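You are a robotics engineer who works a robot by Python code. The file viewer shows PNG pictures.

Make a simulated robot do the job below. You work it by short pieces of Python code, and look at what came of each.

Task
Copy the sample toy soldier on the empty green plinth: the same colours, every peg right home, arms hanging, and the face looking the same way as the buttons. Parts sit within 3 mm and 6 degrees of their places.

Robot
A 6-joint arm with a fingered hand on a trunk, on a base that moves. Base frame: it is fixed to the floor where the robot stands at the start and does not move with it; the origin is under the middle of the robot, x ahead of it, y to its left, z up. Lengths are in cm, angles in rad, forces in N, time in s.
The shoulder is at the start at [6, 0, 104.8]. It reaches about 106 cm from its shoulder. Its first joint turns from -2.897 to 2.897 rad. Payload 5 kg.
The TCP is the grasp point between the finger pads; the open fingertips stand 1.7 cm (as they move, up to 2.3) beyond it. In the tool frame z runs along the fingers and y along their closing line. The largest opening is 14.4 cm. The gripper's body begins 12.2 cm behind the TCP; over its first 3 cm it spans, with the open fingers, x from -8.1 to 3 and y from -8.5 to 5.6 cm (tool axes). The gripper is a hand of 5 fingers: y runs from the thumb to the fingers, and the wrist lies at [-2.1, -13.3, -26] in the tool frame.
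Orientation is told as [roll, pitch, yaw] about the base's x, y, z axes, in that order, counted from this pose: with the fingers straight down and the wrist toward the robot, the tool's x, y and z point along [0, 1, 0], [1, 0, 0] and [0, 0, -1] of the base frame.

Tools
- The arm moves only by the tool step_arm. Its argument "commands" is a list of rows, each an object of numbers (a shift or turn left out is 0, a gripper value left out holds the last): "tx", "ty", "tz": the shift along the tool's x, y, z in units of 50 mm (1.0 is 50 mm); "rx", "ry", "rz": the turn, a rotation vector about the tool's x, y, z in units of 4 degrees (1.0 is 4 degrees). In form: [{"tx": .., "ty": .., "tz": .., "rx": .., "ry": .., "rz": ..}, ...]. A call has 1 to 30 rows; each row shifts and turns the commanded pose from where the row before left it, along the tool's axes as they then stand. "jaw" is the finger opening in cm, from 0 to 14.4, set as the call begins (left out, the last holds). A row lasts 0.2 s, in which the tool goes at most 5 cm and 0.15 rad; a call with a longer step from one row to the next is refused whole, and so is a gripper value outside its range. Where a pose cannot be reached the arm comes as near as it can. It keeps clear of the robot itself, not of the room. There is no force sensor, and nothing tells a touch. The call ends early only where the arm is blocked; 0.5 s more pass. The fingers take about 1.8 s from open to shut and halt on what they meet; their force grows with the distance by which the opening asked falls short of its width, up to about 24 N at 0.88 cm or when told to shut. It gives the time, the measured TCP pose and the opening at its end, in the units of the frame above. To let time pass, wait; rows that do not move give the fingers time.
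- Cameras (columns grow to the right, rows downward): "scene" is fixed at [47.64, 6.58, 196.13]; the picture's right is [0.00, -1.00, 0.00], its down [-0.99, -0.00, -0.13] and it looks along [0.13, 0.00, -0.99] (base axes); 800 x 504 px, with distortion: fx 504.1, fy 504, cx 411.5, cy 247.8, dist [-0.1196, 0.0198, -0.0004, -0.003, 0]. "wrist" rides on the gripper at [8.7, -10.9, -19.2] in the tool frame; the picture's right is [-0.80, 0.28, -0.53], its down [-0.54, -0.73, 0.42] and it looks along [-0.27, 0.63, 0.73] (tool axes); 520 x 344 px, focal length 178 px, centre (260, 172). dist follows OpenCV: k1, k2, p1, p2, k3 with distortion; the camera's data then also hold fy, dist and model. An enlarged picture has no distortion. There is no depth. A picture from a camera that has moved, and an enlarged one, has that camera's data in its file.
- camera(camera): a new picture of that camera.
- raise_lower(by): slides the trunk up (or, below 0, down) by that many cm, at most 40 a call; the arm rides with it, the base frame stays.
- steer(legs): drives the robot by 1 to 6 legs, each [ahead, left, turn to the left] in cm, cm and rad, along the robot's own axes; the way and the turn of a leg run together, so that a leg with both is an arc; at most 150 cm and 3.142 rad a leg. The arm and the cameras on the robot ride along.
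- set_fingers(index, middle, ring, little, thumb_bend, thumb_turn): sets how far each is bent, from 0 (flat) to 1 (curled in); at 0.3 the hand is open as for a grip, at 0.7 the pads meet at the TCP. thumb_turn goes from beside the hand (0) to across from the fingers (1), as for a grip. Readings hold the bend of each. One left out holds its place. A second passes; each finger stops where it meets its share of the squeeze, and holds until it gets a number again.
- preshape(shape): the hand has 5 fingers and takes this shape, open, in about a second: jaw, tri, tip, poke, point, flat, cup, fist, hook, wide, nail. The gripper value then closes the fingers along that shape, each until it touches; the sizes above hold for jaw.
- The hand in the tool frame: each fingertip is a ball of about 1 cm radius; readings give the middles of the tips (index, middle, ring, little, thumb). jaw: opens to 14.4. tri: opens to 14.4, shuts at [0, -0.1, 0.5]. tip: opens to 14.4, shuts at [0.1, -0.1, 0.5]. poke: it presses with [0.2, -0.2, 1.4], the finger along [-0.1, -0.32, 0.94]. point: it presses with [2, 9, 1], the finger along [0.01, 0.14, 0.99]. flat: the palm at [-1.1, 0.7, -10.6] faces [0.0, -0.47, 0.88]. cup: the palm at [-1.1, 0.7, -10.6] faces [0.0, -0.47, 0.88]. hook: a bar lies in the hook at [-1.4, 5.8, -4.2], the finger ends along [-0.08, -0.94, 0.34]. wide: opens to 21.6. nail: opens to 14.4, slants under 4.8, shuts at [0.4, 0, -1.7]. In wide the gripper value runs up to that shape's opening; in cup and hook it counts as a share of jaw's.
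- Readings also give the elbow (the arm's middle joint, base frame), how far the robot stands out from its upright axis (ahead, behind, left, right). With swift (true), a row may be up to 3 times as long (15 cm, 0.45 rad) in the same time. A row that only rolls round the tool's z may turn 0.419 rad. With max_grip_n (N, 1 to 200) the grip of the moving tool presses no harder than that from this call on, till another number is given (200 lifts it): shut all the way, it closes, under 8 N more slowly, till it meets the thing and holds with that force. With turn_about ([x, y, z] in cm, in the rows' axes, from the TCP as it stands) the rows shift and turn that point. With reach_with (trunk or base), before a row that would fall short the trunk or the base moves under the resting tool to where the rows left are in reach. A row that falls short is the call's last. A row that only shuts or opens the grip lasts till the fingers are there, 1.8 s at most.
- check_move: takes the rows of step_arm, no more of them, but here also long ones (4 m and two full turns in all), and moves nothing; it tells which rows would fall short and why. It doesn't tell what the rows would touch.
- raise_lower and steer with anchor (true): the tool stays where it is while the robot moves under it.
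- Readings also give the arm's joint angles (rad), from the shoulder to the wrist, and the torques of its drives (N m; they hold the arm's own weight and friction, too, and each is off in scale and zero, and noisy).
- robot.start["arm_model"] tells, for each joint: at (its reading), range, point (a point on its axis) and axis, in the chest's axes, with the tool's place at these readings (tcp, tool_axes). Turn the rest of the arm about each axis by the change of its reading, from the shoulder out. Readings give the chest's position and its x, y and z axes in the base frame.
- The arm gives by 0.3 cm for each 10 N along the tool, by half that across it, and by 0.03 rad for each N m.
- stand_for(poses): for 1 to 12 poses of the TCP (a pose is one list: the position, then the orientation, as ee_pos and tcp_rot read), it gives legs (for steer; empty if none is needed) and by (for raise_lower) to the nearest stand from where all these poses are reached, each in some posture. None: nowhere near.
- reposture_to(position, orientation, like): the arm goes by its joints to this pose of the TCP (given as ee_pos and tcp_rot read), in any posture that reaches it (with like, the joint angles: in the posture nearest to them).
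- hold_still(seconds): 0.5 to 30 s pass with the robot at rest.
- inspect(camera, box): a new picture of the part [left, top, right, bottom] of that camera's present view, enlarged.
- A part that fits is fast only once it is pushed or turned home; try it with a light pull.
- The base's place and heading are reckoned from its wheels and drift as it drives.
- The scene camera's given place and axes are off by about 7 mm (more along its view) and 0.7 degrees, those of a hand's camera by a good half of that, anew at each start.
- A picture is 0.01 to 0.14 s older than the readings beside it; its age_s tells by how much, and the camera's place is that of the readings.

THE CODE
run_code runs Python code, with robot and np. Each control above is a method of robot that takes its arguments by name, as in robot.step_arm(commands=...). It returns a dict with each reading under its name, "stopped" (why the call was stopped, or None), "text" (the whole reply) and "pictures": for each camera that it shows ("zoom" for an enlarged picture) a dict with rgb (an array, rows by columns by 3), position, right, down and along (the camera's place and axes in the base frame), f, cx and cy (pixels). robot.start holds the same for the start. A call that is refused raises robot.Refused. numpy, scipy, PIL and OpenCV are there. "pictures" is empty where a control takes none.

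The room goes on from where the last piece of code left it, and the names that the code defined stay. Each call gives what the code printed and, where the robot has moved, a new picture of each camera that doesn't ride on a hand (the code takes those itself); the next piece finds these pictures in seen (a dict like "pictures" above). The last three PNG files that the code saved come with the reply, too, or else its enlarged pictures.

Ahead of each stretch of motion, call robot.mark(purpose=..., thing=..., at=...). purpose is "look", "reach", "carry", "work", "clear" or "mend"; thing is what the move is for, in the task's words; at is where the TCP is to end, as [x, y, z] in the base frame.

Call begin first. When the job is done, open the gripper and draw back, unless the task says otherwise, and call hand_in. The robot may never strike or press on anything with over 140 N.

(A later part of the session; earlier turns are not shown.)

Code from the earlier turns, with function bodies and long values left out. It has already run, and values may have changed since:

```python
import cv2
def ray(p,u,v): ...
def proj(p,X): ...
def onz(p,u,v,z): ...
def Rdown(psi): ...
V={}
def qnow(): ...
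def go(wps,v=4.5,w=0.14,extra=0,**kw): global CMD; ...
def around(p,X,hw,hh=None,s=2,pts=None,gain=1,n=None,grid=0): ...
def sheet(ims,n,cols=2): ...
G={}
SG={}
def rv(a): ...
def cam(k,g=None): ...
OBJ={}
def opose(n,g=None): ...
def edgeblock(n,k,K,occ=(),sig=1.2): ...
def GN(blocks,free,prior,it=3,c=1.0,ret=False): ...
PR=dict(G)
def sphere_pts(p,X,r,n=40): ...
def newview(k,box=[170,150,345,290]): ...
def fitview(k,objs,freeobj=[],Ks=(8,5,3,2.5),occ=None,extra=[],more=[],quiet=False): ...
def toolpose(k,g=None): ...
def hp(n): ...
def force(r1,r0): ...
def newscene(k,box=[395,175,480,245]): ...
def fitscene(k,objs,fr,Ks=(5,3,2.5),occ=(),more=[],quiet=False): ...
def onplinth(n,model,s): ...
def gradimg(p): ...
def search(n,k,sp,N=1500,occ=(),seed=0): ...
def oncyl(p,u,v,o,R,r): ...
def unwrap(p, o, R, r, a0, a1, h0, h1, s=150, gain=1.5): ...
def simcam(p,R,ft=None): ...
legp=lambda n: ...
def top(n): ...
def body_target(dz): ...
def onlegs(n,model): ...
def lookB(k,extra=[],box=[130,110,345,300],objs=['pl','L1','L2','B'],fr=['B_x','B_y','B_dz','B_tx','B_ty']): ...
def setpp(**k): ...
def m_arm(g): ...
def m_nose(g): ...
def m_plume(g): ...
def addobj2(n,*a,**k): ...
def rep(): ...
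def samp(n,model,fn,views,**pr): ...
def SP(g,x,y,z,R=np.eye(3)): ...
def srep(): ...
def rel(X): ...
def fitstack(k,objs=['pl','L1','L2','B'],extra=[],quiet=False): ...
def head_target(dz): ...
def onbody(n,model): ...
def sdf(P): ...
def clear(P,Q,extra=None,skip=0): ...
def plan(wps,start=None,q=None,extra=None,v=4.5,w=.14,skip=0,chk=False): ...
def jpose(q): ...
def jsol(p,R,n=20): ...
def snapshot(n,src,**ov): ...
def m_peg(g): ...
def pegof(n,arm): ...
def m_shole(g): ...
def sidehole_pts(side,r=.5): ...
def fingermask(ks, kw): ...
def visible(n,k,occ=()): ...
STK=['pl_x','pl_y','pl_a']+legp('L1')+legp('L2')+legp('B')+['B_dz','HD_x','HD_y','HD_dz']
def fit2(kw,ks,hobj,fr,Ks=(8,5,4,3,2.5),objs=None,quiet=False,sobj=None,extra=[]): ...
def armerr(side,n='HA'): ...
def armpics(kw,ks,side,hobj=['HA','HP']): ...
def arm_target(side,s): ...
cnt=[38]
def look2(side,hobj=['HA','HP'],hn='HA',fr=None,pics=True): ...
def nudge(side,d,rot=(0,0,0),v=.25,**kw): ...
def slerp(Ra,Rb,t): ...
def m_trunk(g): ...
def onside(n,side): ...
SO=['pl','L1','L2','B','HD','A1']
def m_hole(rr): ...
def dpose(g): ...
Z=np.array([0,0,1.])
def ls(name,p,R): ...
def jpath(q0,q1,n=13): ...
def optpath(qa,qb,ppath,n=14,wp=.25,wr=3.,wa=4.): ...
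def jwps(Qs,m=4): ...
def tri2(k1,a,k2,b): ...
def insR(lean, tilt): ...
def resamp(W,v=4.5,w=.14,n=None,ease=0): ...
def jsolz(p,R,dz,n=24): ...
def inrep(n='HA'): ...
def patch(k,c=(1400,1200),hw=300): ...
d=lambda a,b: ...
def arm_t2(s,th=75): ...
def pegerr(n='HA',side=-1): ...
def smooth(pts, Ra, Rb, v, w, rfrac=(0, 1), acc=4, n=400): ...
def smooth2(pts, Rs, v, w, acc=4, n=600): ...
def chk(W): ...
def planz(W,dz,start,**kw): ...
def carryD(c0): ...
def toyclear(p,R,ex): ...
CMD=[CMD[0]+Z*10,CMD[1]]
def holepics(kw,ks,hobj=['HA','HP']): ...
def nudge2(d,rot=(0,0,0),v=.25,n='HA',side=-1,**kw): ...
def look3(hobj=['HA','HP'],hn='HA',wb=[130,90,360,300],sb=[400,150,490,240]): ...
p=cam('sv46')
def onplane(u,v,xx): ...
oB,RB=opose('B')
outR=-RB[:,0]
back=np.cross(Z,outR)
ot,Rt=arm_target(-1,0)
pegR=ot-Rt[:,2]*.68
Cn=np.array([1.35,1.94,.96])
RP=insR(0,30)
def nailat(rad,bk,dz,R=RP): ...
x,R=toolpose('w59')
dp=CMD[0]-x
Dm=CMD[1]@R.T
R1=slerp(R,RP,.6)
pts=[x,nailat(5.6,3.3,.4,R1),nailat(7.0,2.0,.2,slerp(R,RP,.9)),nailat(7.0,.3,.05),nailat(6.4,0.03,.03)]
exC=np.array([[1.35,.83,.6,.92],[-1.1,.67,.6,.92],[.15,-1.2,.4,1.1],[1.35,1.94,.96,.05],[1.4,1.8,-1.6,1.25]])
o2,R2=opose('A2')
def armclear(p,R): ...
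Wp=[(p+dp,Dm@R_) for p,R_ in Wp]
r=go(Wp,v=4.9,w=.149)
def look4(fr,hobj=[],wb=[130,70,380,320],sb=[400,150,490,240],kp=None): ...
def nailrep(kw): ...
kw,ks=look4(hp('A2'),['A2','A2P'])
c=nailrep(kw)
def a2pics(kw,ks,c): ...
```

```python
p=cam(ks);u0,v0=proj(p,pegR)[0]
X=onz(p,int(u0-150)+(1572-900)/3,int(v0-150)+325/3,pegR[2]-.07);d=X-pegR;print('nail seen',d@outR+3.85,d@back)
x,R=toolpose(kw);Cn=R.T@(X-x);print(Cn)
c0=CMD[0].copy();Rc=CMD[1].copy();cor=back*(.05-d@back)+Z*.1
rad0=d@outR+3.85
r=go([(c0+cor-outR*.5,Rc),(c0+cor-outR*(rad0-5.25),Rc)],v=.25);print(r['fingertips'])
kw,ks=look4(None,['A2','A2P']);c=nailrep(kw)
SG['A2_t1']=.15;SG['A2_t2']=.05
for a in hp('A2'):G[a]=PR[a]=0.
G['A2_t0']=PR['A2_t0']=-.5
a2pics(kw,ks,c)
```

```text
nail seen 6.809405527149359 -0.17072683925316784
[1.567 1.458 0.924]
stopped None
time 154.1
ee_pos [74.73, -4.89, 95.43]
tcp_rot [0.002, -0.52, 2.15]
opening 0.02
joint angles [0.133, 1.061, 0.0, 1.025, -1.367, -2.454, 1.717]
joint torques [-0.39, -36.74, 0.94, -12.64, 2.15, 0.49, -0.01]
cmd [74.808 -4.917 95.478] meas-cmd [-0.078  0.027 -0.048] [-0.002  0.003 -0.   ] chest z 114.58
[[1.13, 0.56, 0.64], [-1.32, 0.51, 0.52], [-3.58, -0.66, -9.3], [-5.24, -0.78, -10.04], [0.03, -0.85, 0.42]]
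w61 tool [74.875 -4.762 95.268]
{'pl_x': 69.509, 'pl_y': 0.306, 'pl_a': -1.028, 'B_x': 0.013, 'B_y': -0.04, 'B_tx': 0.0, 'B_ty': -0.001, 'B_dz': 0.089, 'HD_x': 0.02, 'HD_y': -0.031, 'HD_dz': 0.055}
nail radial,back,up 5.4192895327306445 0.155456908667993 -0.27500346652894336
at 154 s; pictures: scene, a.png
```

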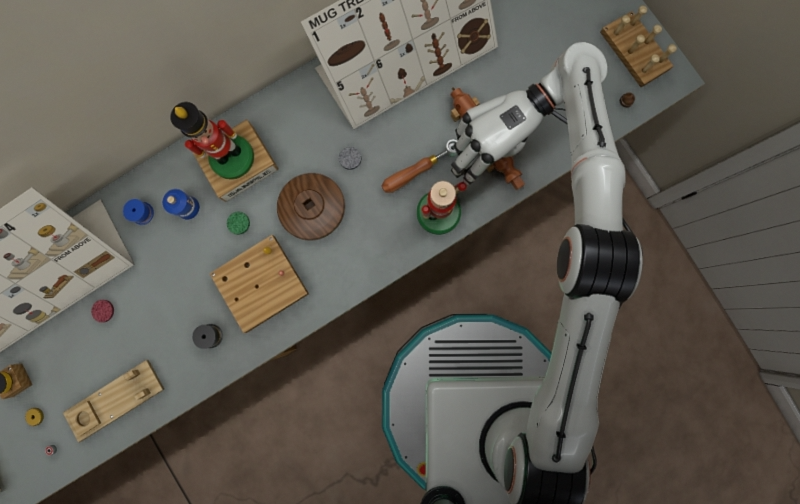

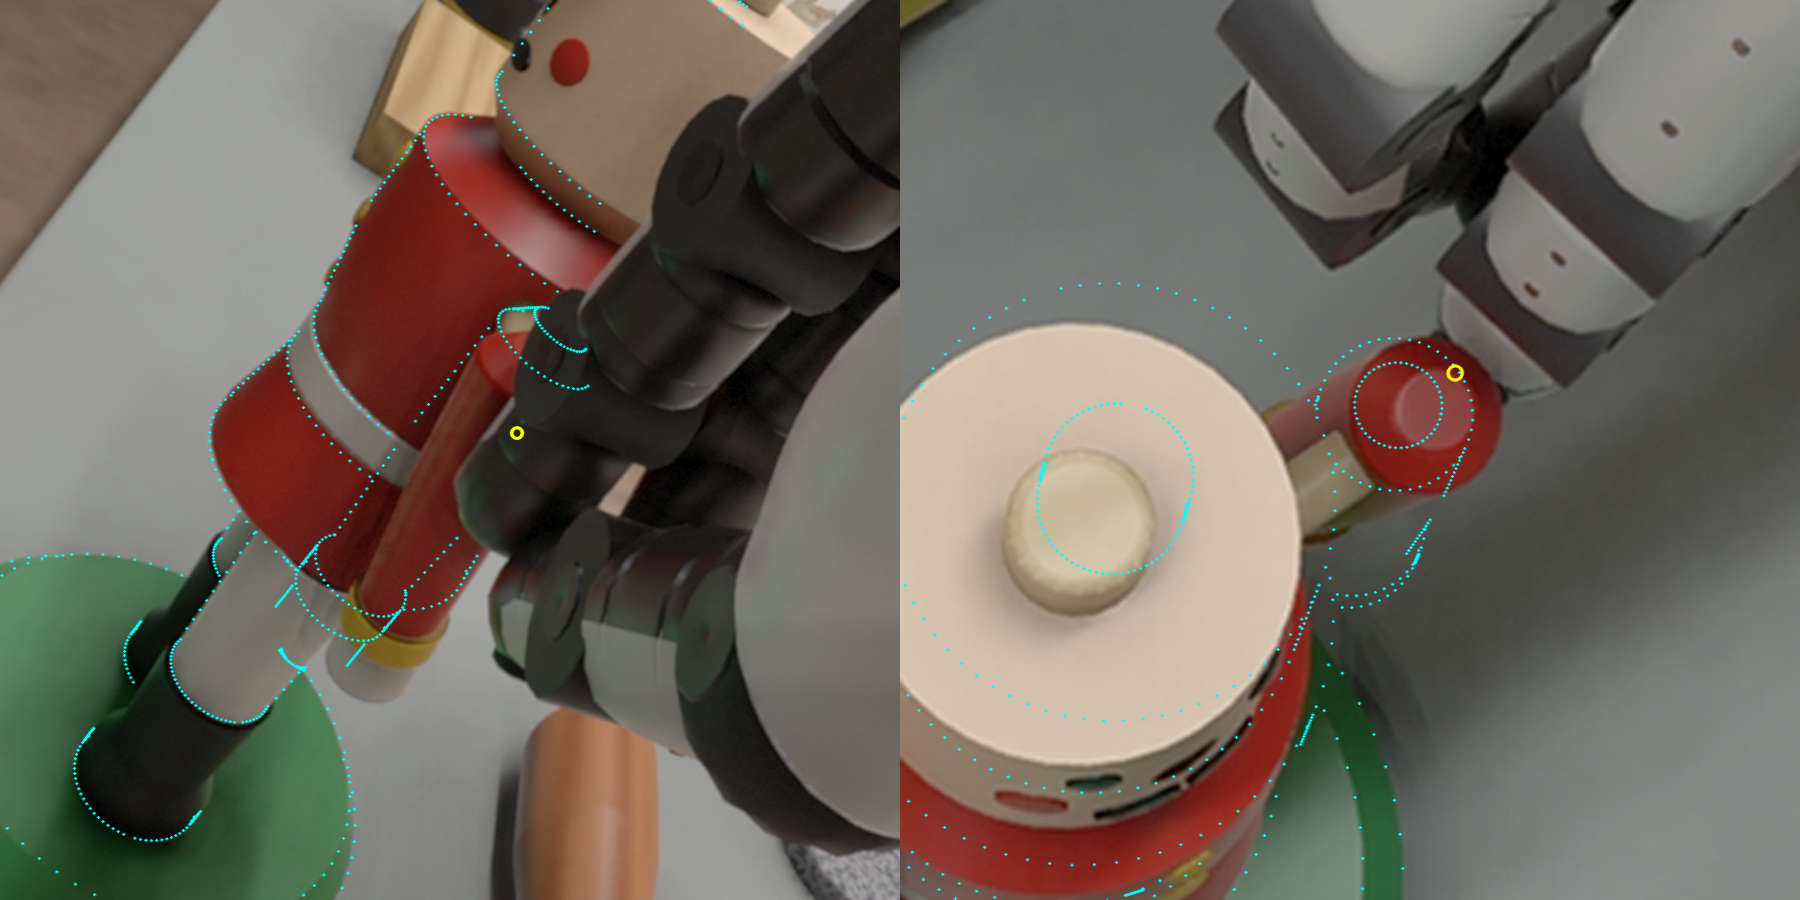

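```python
print({a:(G[a],SG.get(a)) for a in G if a.startswith('pl_') or a.startswith('p_')})
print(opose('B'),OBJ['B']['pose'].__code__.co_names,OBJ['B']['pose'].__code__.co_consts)
print(opose('pl'),OBJ['pl']['m'](G)['prof'])
Gkeep=dict(G);PRkeep=dict(PR);SGkeep=dict(SG)
for a in('pl_tx','pl_ty'):SG[a]=.05
SG['pl_dz']=.3
G['pl_tx']=-.02;G['pl_ty']=-.02;G['pl_dz']+=.14
print(opose('B'),opose('HD'))
```

```text
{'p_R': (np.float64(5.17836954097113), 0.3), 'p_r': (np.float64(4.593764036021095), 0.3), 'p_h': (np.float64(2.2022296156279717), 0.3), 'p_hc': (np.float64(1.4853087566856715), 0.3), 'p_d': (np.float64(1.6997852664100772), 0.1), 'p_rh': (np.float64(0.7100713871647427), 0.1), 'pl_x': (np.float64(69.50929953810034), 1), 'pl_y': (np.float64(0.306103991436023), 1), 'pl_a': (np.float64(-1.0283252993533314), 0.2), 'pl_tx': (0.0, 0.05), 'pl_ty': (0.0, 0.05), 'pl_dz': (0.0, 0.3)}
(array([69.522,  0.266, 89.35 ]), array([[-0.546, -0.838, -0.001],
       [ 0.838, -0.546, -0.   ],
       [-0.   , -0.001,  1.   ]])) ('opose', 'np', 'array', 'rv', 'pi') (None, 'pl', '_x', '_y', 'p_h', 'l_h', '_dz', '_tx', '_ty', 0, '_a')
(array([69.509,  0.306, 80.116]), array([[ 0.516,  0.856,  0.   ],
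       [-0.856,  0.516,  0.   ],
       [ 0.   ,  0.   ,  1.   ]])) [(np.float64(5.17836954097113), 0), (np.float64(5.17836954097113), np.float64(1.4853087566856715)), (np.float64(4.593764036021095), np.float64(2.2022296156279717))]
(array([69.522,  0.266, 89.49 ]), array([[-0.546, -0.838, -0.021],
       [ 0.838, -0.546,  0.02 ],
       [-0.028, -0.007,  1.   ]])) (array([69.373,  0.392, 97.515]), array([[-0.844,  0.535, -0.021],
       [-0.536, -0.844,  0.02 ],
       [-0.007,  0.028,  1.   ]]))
at 154 s; pictures: none, as the robot has not moved
```

```python
G.update(Gkeep);PR.update(PRkeep);SG.update(SGkeep)
c0=CMD[0].copy();Rc=CMD[1].copy()
r=go([(c0+outR*.9,Rc)],v=.15);print(r['fingertips'])
kw,ks=look4(None,['A2','A2P'],kp='w60')
G['A2_t0']=-1.1;G['A2_r0']=-.22;G['A2_t1']=.12;G['A2_t2']=-.1;G['A2_r1']=-.05
fitstack(ks,SO,quiet=True);fitview(kw,SO,Ks=(8,5,3),occ=SO+['A2'],quiet=True)
c=nailrep(kw);a2pics(kw,ks,c);print({a:round(float(G[a]),3) for a in STK})
```

```text
stopped None
time 155.8
ee_pos [75.18, -5.84, 95.33]
tcp_rot [0.002, -0.52, 2.15]
opening 0.02
joint angles [0.143, 1.082, 0.0, 0.986, -1.34, -2.491, 1.752]
joint torques [0.13, -36.47, 1.48, -12.7, 2.24, 0.44, 0.04]
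cmd [75.301 -5.67  95.477] meas-cmd [-0.121 -0.17  -0.147] [-0.002  0.003 -0.   ] chest z 114.58
[[1.13, 0.56, 0.64], [-1.32, 0.51, 0.52], [-3.58, -0.66, -9.3], [-5.24, -0.78, -10.04], [0.03, -0.85, 0.42]]
w62 tool [75.187 -5.548 95.501]
{'pl_x': 69.509, 'pl_y': 0.306, 'pl_a': -1.028, 'B_x': 0.013, 'B_y': -0.04, 'B_tx': 0.0, 'B_ty': -0.001, 'B_dz': 0.089, 'HD_x': 0.02, 'HD_y': -0.031, 'HD_dz': 0.055}
nail radial,back,up 6.236732538193712 -0.014312106681556296 -0.0651663098739732
{'pl_x': 69.508, 'pl_y': 0.307, 'pl_a': -1.041, 'L1_x': -0.005, 'L1_y': -0.028, 'L1_tx': 0.004, 'L1_ty': 0.003, 'L2_x': 0.0, 'L2_y': 0.0, 'L2_tx': 0.0, 'L2_ty': 0.0, 'B_x': 0.0, 'B_y': -0.007, 'B_tx': -0.001, 'B_ty': -0.001, 'B_dz': 0.089, 'HD_x': 0.02, 'HD_y': -0.031, 'HD_dz': 0.055}
at 156 s; pictures: scene, a.png
```

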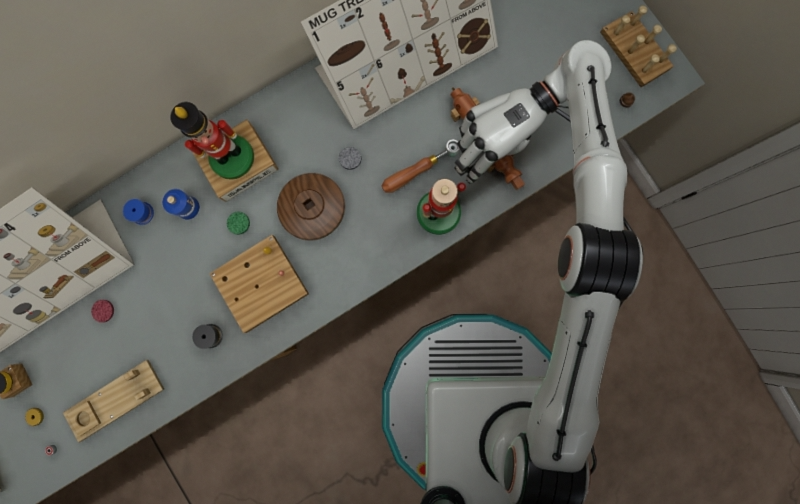

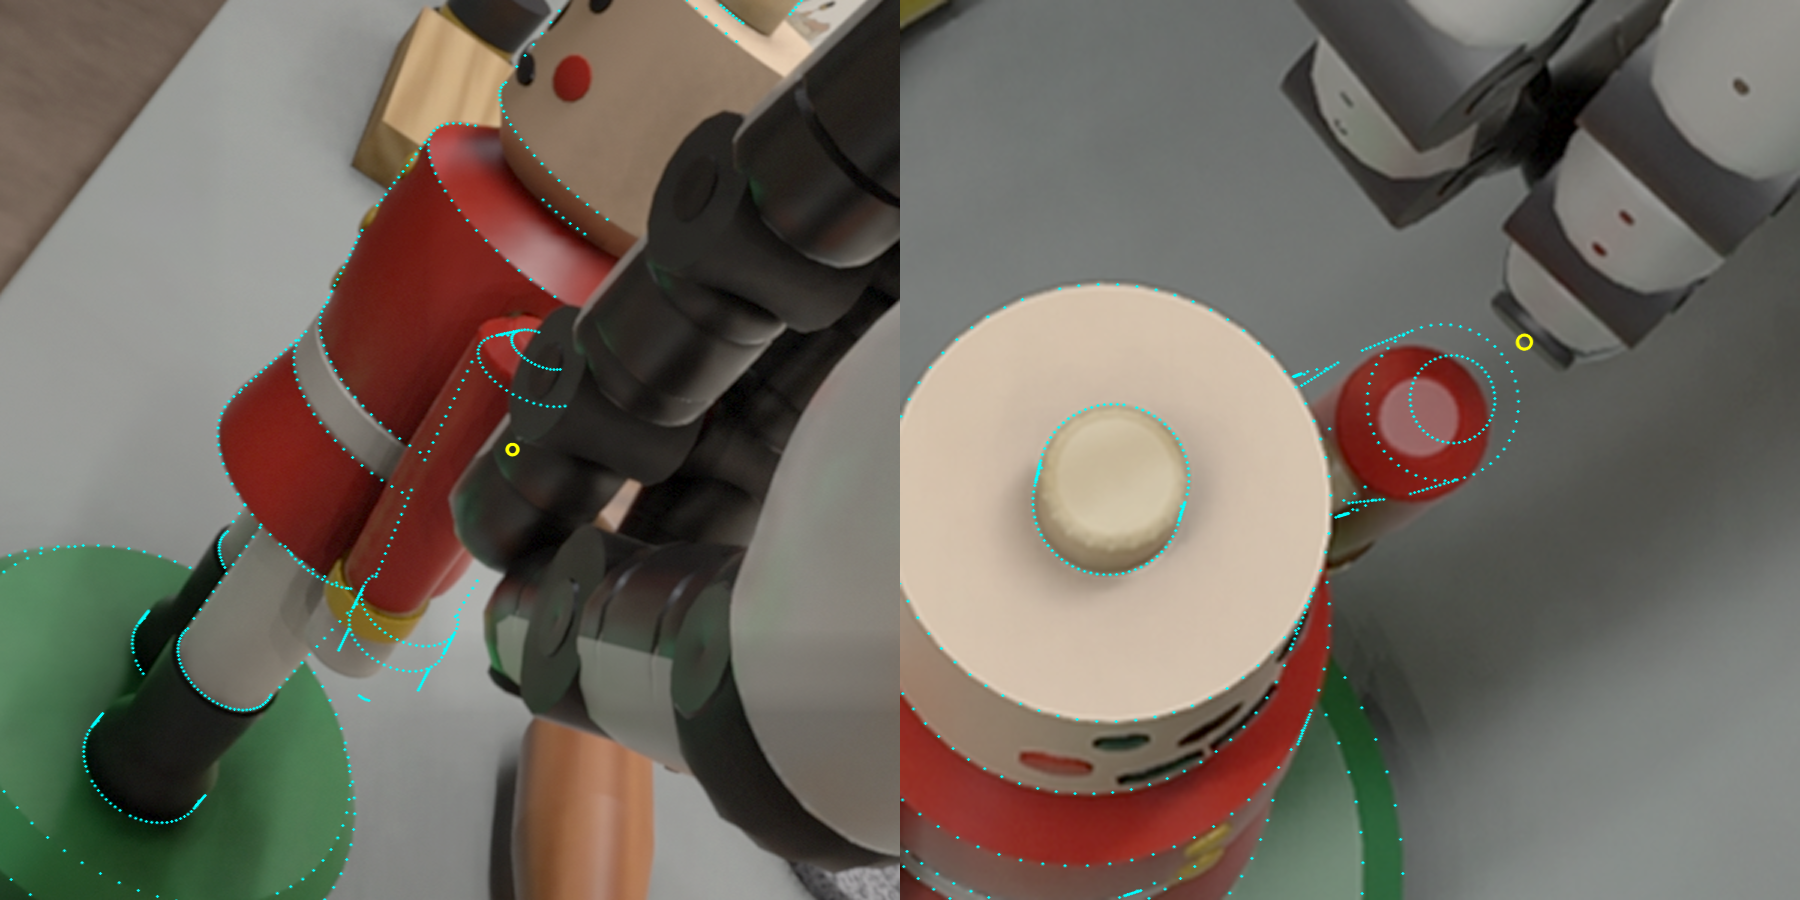

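```python
def maskhand(k):
    # hide what the closed fingers cover in a wrist view
    x,R=toolpose(k);p=cam(k);ft=np.array(V[k]['read']['fingertips']);i=ft[0]+[.15,-.15,0];t=ft[4]+[.15,-.1,0]
    Q=np.vstack([sphere_pts(p,x+R@np.array(c),r_) for c,r_ in((i,1.25),(i+[.1,1,-2.1],1.55),(i+[.3,2.2,-5.5],1.7),(i+[-2.4,2.2,-5.5],1.7),(t,1.4),(t+[0,-1.6,-2.8],1.8),(t+[-3,0,-3],2))])
    return cv2.convexHull(Q.astype(np.float32))[:,0]
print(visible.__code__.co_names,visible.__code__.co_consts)
G['A2_t0']=-.65;G['A2_r0']=-.1;G['A2_t1']=.05;G['A2_t2']=-.05;G['A2_r1']=-.03
for a in hp('A2'):PR[a]=G[a]
fingermask(ks,kw)
search('A2',ks,{'A2_t0':.25,'A2_t1':.15,'A2_r0':.12,'A2_r1':.04},N=1500,occ=SO+['A2'])
PR['A2_t2']=-.04;SG['A2_t2']=.03
fit2(kw,ks,['A2'],hp('A2')+STK,Ks=(5,4,3,2.5));pegerr('A2');c=nailrep(kw);a2pics(kw,ks,c)
```

```text
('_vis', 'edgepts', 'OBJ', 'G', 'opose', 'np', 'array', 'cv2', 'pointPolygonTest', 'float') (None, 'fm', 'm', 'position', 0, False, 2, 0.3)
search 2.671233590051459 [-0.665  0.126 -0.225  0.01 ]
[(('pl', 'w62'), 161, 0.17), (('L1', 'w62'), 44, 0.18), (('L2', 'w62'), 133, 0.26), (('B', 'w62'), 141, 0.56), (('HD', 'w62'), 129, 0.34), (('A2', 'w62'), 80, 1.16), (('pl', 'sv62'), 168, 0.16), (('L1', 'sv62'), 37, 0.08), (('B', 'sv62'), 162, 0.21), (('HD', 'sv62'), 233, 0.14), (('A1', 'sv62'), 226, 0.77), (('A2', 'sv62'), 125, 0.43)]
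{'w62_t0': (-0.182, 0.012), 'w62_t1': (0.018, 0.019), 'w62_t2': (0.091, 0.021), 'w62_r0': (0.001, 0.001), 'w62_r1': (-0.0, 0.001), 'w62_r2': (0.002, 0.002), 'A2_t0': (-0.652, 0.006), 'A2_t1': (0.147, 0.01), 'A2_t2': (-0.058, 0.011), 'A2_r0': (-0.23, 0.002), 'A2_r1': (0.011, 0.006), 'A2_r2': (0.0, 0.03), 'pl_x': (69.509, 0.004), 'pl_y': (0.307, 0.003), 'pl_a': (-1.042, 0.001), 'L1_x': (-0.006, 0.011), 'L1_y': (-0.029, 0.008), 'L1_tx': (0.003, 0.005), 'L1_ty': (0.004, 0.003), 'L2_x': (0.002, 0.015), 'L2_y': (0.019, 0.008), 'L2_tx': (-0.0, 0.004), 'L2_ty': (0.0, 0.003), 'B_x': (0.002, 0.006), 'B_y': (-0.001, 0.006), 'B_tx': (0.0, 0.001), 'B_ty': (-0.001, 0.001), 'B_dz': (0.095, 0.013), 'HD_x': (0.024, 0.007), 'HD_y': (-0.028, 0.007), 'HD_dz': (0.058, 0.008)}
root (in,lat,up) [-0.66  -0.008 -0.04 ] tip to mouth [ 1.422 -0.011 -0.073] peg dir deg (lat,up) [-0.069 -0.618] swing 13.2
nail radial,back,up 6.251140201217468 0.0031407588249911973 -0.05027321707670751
at 156 s; pictures: a.png
```

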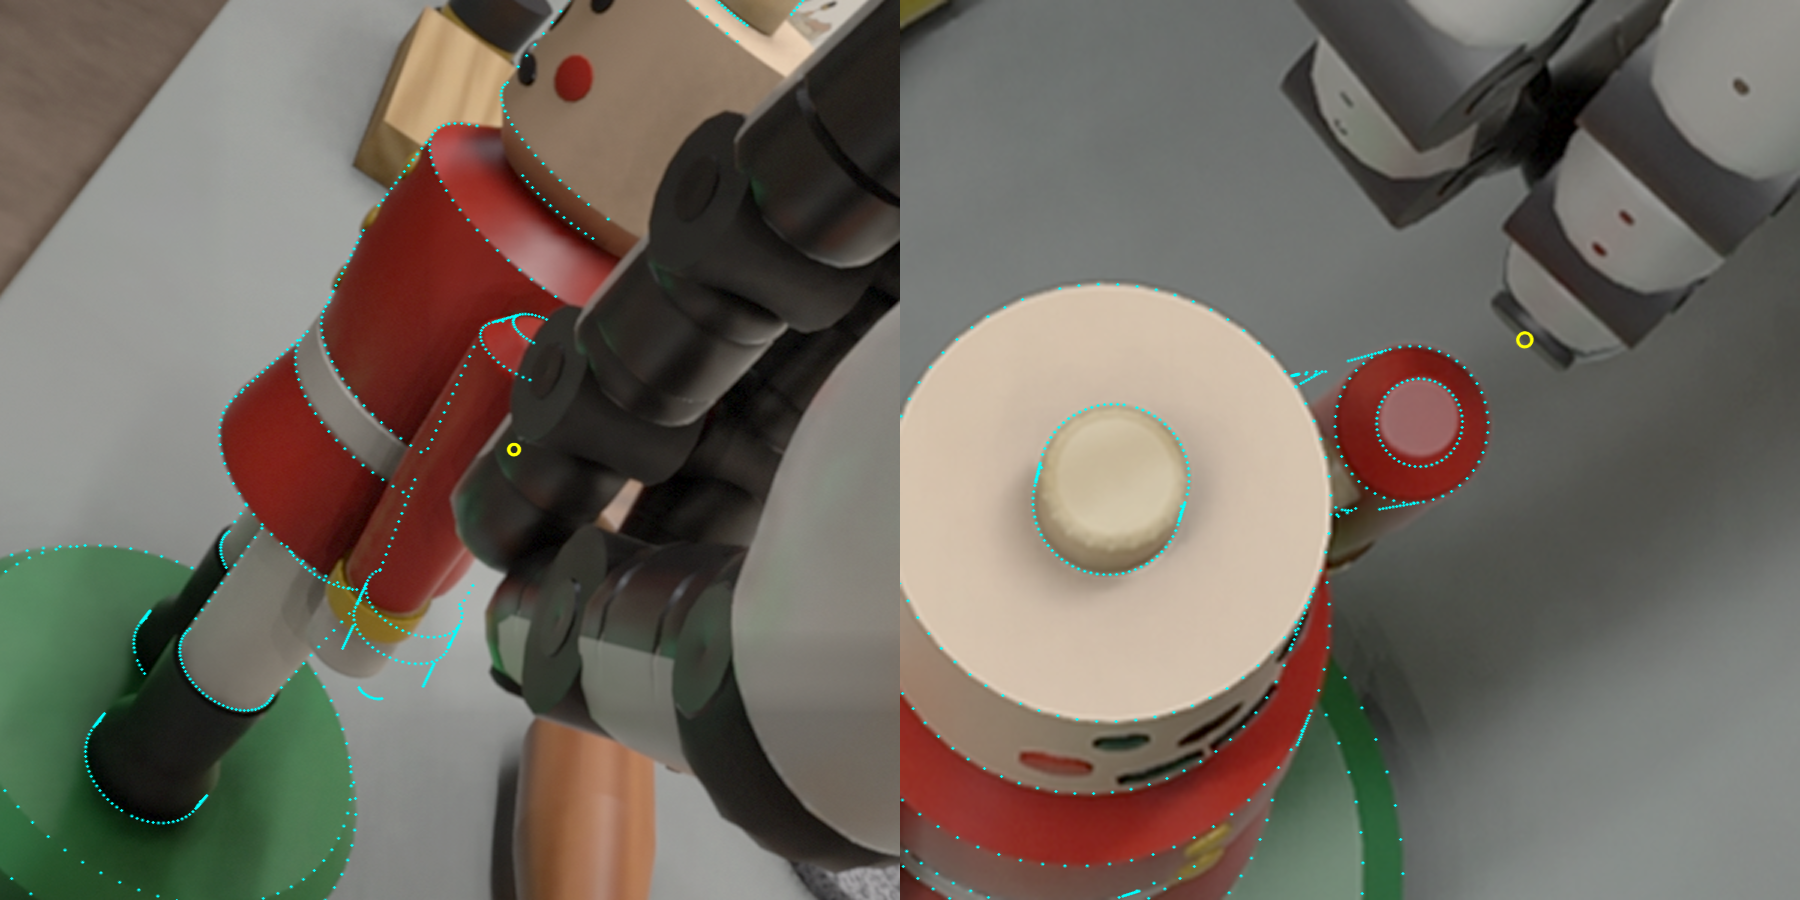

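```python
def fita2(kw,ks,t0,sw=.0,rng_=.12):
    V[kw]['fm']=[(maskhand(kw),1e3)];fingermask(ks,kw)
    best=None
    for r0 in np.arange(-sw-rng_,-sw+rng_+.001,.03):
      for r1 in(-.04,0):
        for a in hp('A2'):G[a]=PR[a]=0.
        G['A2_t0']=PR['A2_t0']=t0;G['A2_r0']=PR['A2_r0']=r0;G['A2_t1']=PR['A2_t1']=-.68*r0;G['A2_r1']=r1
        SG.update(A2_t0=.3,A2_t1=.04,A2_t2=.04,A2_r0=.1,A2_r1=.03,A2_r2=1e-3)
        for K in(8,5,3):
            EB=[b for b in(edgeblock('A2',kw,K,SO+['A2']),edgeblock('A2',ks,K,SO+['A2'],sig=.8)) if b];GN(EB,hp('A2'),PR,it=3,c=max(.6,K/4))
        sc=sum((np.abs(b(G))*b.sig<.8).sum() for b in EB)
        if best is None or sc>best[0]:best=(sc,[G[a] for a in hp('A2')])
    for a,v in zip(hp('A2'),best[1]):G[a]=v
    print(best[0],np.array(best[1]));pegerr('A2')
fita2(kw,ks,-.65,.1);a2pics(kw,ks,c)
```

```text
221 [-0.667  0.137 -0.092 -0.126 -0.046  0.   ]
root (in,lat,up) [-0.636  0.052 -0.086] tip to mouth [1.442 0.061 0.054] peg dir deg (lat,up) [0.166 2.631] swing 7.2
at 156 s; pictures: a.png
```

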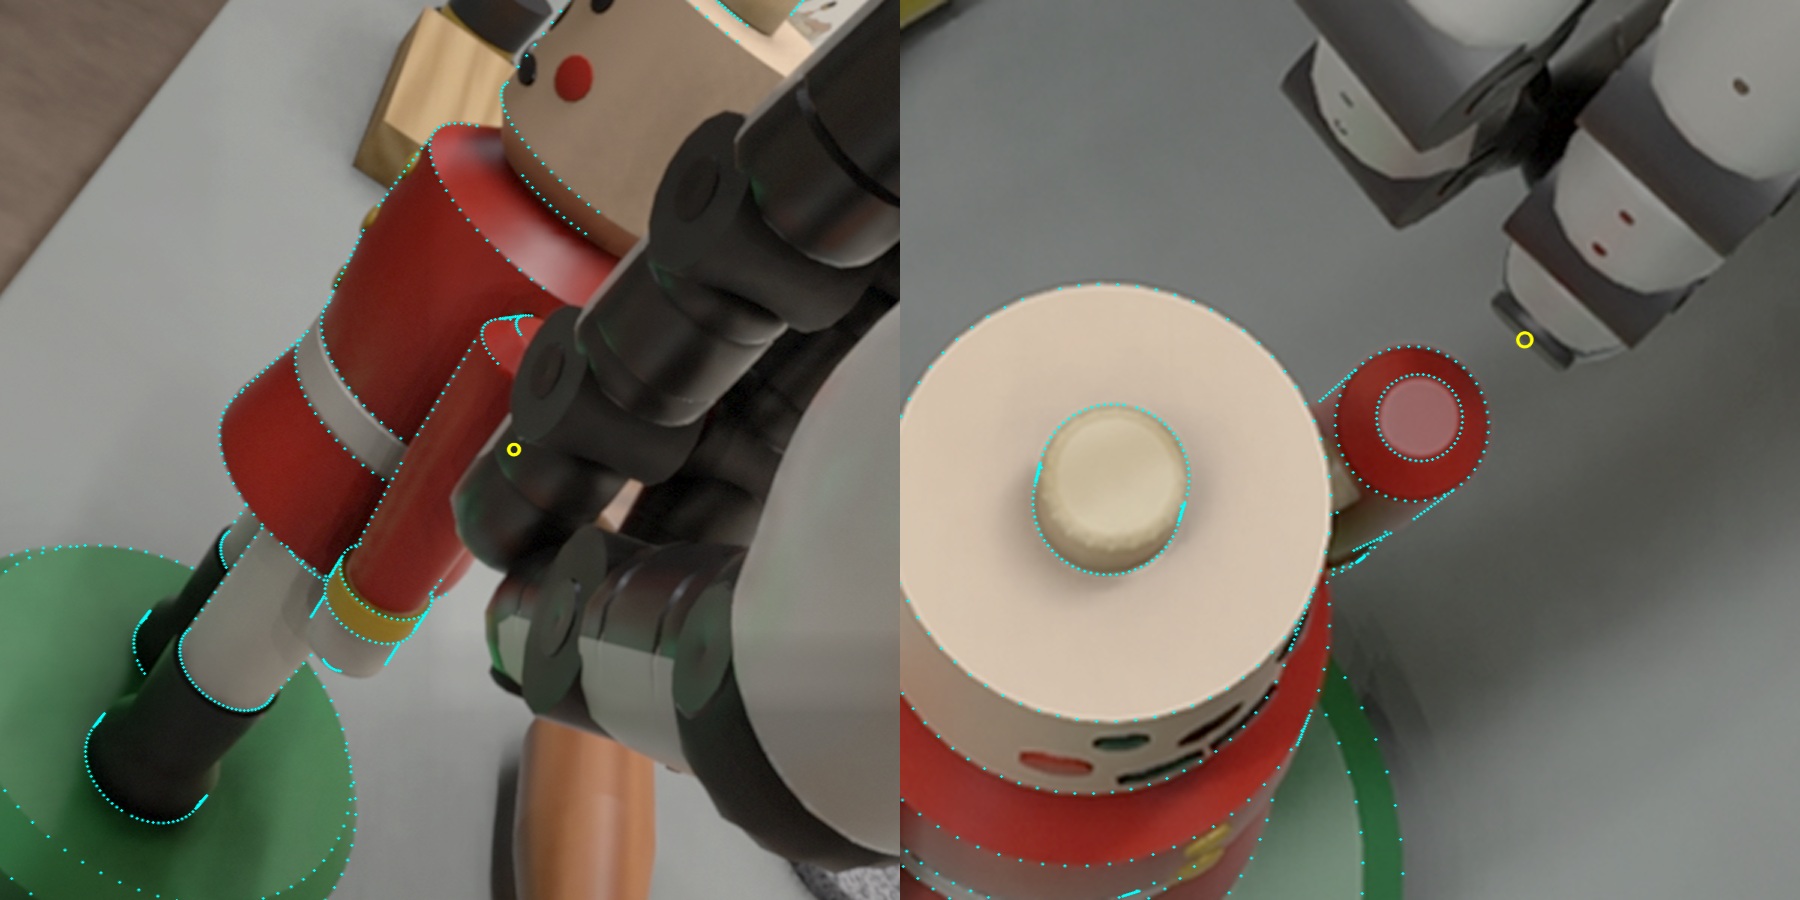

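```python
cref=np.array([74.808,-4.917,95.478])-back*.06   # nail at 5.24 cm from the toy's axis on an inward move
r=go([(cref+outR*.25-Z*.02,Rc),(cref-outR*.58+Z*.09,Rc)],v=.2);print(r['fingertips'])
kw,ks=look4(None,['A2','A2P'],kp='w60')
fitstack(ks,SO,quiet=True);V[kw]['fm']=[(maskhand(kw),1e3)];fitview(kw,SO,Ks=(8,5,3),occ=SO+['A2'],quiet=True);print({a:round(float(G[a]),3) for a in STK})
fita2(kw,ks,-.1,.03);c=nailrep(kw);a2pics(kw,ks,c)
```

```text
stopped None
time 158.0
ee_pos [74.25, -4.5, 95.51]
tcp_rot [0.002, -0.52, 2.15]
opening 0.02
joint angles [0.127, 1.045, 0.0, 1.054, -1.384, -2.429, 1.693]
joint torques [-0.14, -37.17, 1.43, -12.57, 2.08, 0.36, 0.04]
cmd [74.44  -4.465 95.568] meas-cmd [-0.19  -0.035 -0.058] [-0.002  0.003 -0.   ] chest z 114.58
[[1.13, 0.56, 0.64], [-1.32, 0.51, 0.52], [-3.58, -0.66, -9.3], [-5.24, -0.78, -10.04], [0.03, -0.85, 0.42]]
w63 tool [74.312 -4.294 95.624]
{'pl_x': 69.509, 'pl_y': 0.307, 'pl_a': -1.042, 'B_x': 0.002, 'B_y': -0.001, 'B_tx': 0.0, 'B_ty': -0.001, 'B_dz': 0.095, 'HD_x': 0.024, 'HD_y': -0.028, 'HD_dz': 0.058}
{'pl_x': 69.508, 'pl_y': 0.308, 'pl_a': -1.045, 'L1_x': -0.008, 'L1_y': -0.035, 'L1_tx': 0.005, 'L1_ty': 0.003, 'L2_x': 0.0, 'L2_y': 0.0, 'L2_tx': 0.0, 'L2_ty': 0.0, 'B_x': -0.013, 'B_y': -0.008, 'B_tx': -0.001, 'B_ty': -0.002, 'B_dz': 0.095, 'HD_x': 0.024, 'HD_y': -0.028, 'HD_dz': 0.058}
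159 [-0.207  0.172 -0.027 -0.154 -0.028  0.   ]
root (in,lat,up) [-0.188  0.068 -0.019] tip to mouth [1.892 0.074 0.066] peg dir deg (lat,up) [0.123 1.602] swing 8.8
nail radial,back,up 4.717673291277379 -0.090997426953721 0.04676257395048822
at 158 s; pictures: scene, a.png
```

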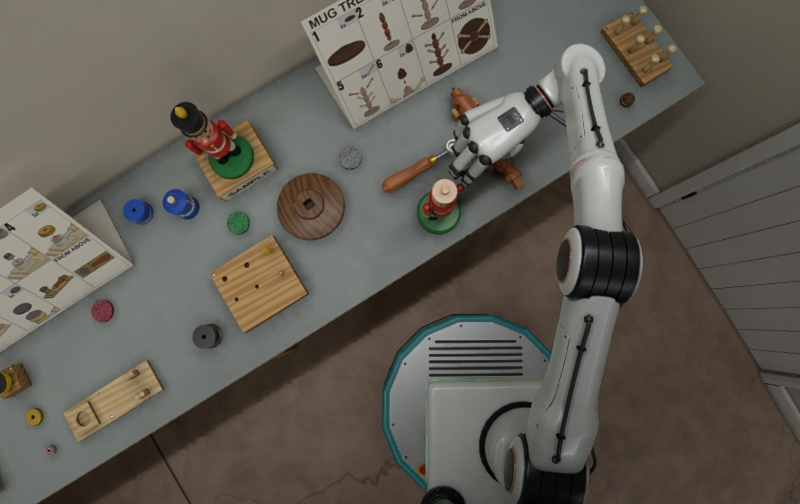

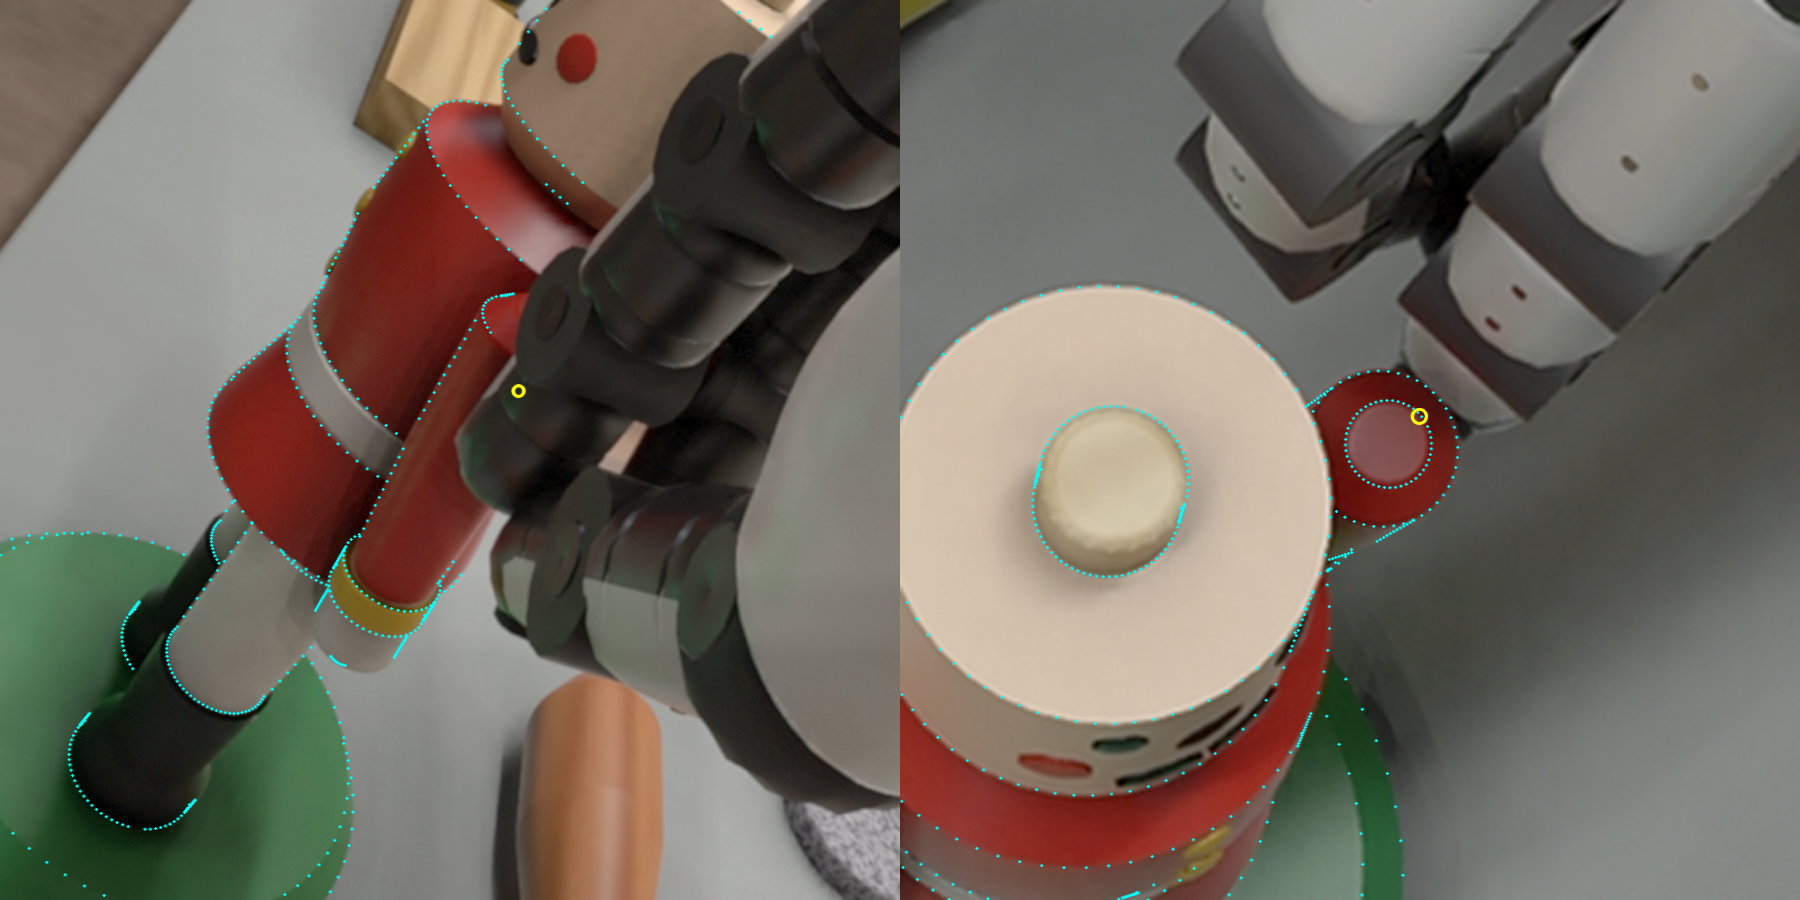

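```python
x,R=toolpose(kw);c0=CMD[0].copy();Rc=CMD[1].copy()
oB,RB=opose('B');outR=-RB[:,0];back=np.cross(Z,outR);ot,Rt=arm_target(-1,0);pegR=ot-Rt[:,2]*.68
sg=np.sign((np.cross(outR,-Z))@(-back))   # sense that brings the hand end forward
def turnpush(f):
    D=rv(outR*sg*np.radians(8)*f);return (c0+(D@(x-pegR)-(x-pegR))-outR*.22*f,D@Rc)
Wt=[turnpush(f) for f in(.25,.5,.75,1)];plan(Wt,chk=True)
r=go(Wt);print(r['fingertips'])
kw,ks=look4(None,['A2','A2P'])
fitstack(ks,SO,quiet=True);V[kw]['fm']=[(maskhand(kw),1e3)];fitview(kw,SO,Ks=(8,5,3),occ=SO+['A2'],quiet=True);print({a:round(float(G[a]),3) for a in STK})
fita2(kw,ks,-.05,.05,.18);c=nailrep(kw);a2pics(kw,ks,c)
```

```text
rows 4 max err 0.00 max dq 0.07 min|q5| 2.46 end [ 0.103  1.127  0.925 -1.294 -2.556  1.958]
{'toy': (0.3, 2, 3)}
every row is in reach
fingertips at the last pose, as now bent (base frame): [[72.8, -4.4, 95.2], [74.9, -3.0, 94.9], [81.0, -6.1, 102.5], [82.6, -5.6, 102.8], [74.4, -4.8, 94.5]]
stopped None
time 159.0
ee_pos [74.12, -4.26, 95.23]
tcp_rot [0.157, -0.515, 2.072]
opening 0.02
joint angles [0.105, 1.107, 0.0, 0.956, -1.318, -2.534, 1.929]
joint torques [-0.22, -38.1, 1.49, -12.18, 2.11, 0.71, -0.07]
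cmd [74.323 -4.279 95.343] meas-cmd [-0.203  0.019 -0.113] [-0.001 -0.003 -0.001] chest z 114.58
[[1.13, 0.56, 0.64], [-1.32, 0.51, 0.52], [-3.58, -0.66, -9.3], [-5.24, -0.78, -10.04], [0.03, -0.85, 0.42]]
w64 tool [74.107 -4.092 95.385]
{'pl_x': 69.508, 'pl_y': 0.308, 'pl_a': -1.045, 'B_x': -0.013, 'B_y': -0.008, 'B_tx': -0.001, 'B_ty': -0.002, 'B_dz': 0.095, 'HD_x': 0.024, 'HD_y': -0.028, 'HD_dz': 0.058}
{'pl_x': 69.508, 'pl_y': 0.308, 'pl_a': -1.048, 'L1_x': -0.012, 'L1_y': -0.039, 'L1_tx': 0.004, 'L1_ty': -0.0, 'L2_x': 0.0, 'L2_y': 0.0, 'L2_tx': 0.0, 'L2_ty': 0.0, 'B_x': -0.033, 'B_y': 0.023, 'B_tx': -0.003, 'B_ty': -0.004, 'B_dz': 0.095, 'HD_x': 0.024, 'HD_y': -0.028, 'HD_dz': 0.058}
194 [ 0.093  0.099 -0.022 -0.05  -0.     0.   ]
root (in,lat,up) [ 0.094  0.065 -0.021] tip to mouth [ 2.175  0.065 -0.021] peg dir deg (lat,up) [0.   0.01] swing 2.9
nail radial,back,up 4.462928771522769 -0.02206468544863542 0.033365135068791574
at 159 s; pictures: scene, a.png
```

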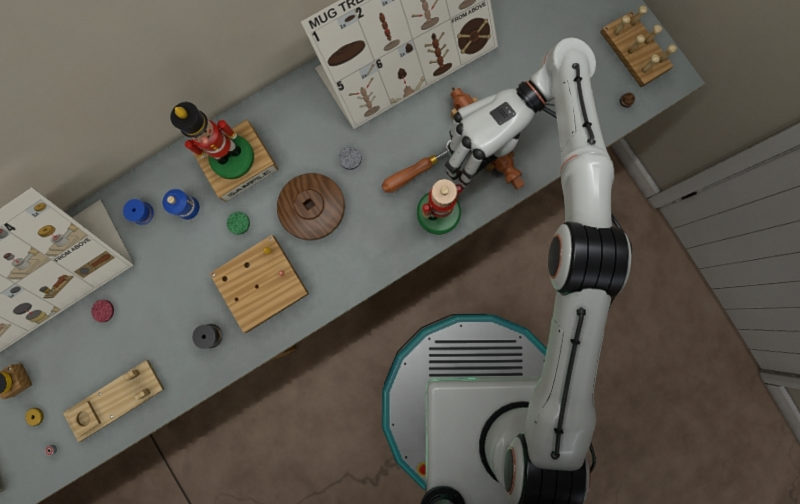

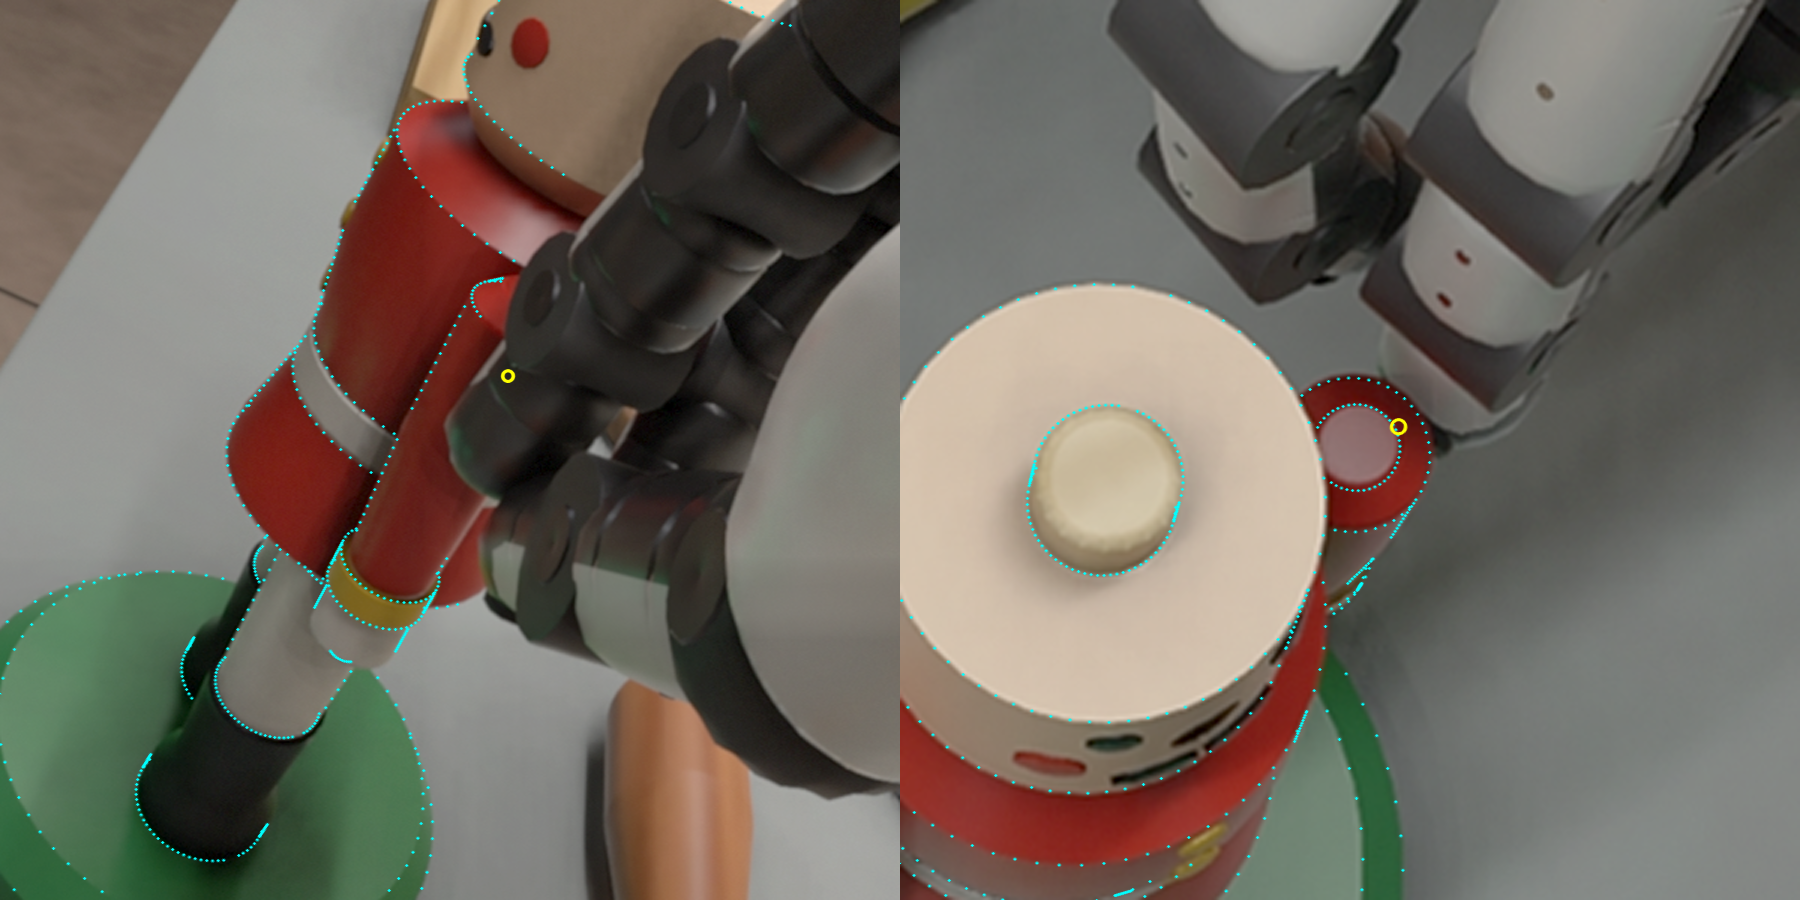

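```python
x,R=toolpose(kw);c0=CMD[0].copy();Rc=CMD[1].copy()
def turnp(f,o):
    D=rv(outR*sg*np.radians(3.5)*f);return (c0+(D@(x-pegR)-(x-pegR))+outR*o,D@Rc)
r=go([turnp(.5,0),turnp(1,0),turnp(1,0)])
robot.mark(purpose='clear',thing="the soldier's second arm",at=[float(v) for v in x+outR*3+Z*1.5])
c0=CMD[0].copy();Rc=CMD[1].copy();Rv=slerp(Rc,Rdown(124),.25)
r=go([(c0+outR*.25,Rc),(c0+outR*1.0+Z*.1,Rc),(c0+outR*2.2+Z*1.5+back*.5,Rv),(c0+outR*2.6+Z*4+back*1.0,slerp(Rc,Rdown(124),.5))],v=2)
kw,ks=look4(None,['A2','A2P'],wb=[100,70,380,344])
fitstack(ks,SO,quiet=True);V[kw]['fm']=[(maskhand(kw),1e3)];fitview(kw,SO,Ks=(8,5,3),occ=SO+['A2'],quiet=True);print({a:round(float(G[a]),3) for a in STK})
fita2(kw,ks,0,.02,.09);c=nailrep(kw);a2pics(kw,ks,c)
```

```text
stopped None
time 159.9
ee_pos [74.19, -4.23, 95.28]
tcp_rot [0.227, -0.507, 2.04]
opening 0.02
joint angles [0.096, 1.145, 0.0, 0.892, -1.26, -2.606, 2.061]
joint torques [0.0, -37.39, 1.11, -12.88, 2.09, 0.7, 0.04]
cmd [74.316 -4.284 95.247] meas-cmd [-0.126  0.054  0.033] [-0.004 -0.004  0.002] chest z 114.58
stopped None
time 161.6
ee_pos [76.44, -5.9, 99.12]
tcp_rot [0.103, -0.258, 2.113]
opening 0.02
joint angles [0.073, 0.944, 0.0, 1.002, -1.628, -2.316, 1.785]
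joint torques [0.0, -36.38, 2.03, -14.23, 2.12, 0.1, 0.02]
cmd [76.545 -5.954 99.251] meas-cmd [-0.105  0.054 -0.131] [-0.002 -0.    -0.005] chest z 114.57
w65 tool [76.318 -5.718 99.297]
{'pl_x': 69.508, 'pl_y': 0.308, 'pl_a': -1.048, 'B_x': -0.033, 'B_y': 0.023, 'B_tx': -0.003, 'B_ty': -0.004, 'B_dz': 0.095, 'HD_x': 0.024, 'HD_y': -0.028, 'HD_dz': 0.058}
{'pl_x': 69.508, 'pl_y': 0.308, 'pl_a': -1.046, 'L1_x': -0.009, 'L1_y': -0.037, 'L1_tx': 0.004, 'L1_ty': 0.003, 'L2_x': 0.0, 'L2_y': 0.0, 'L2_tx': 0.0, 'L2_ty': 0.0, 'B_x': -0.019, 'B_y': 0.011, 'B_tx': 0.0, 'B_ty': -0.001, 'B_dz': 0.095, 'HD_x': 0.024, 'HD_y': -0.028, 'HD_dz': 0.058}
218 [ 0.049  0.086 -0.045 -0.07  -0.025  0.   ]
root (in,lat,up) [ 0.066  0.039 -0.043] tip to mouth [2.146 0.042 0.034] peg dir deg (lat,up) [0.05  1.449] swing 4.0
nail radial,back,up 7.138929318947937 0.988709126995058 3.379206953523095
at 162 s; pictures: scene, a.png
```

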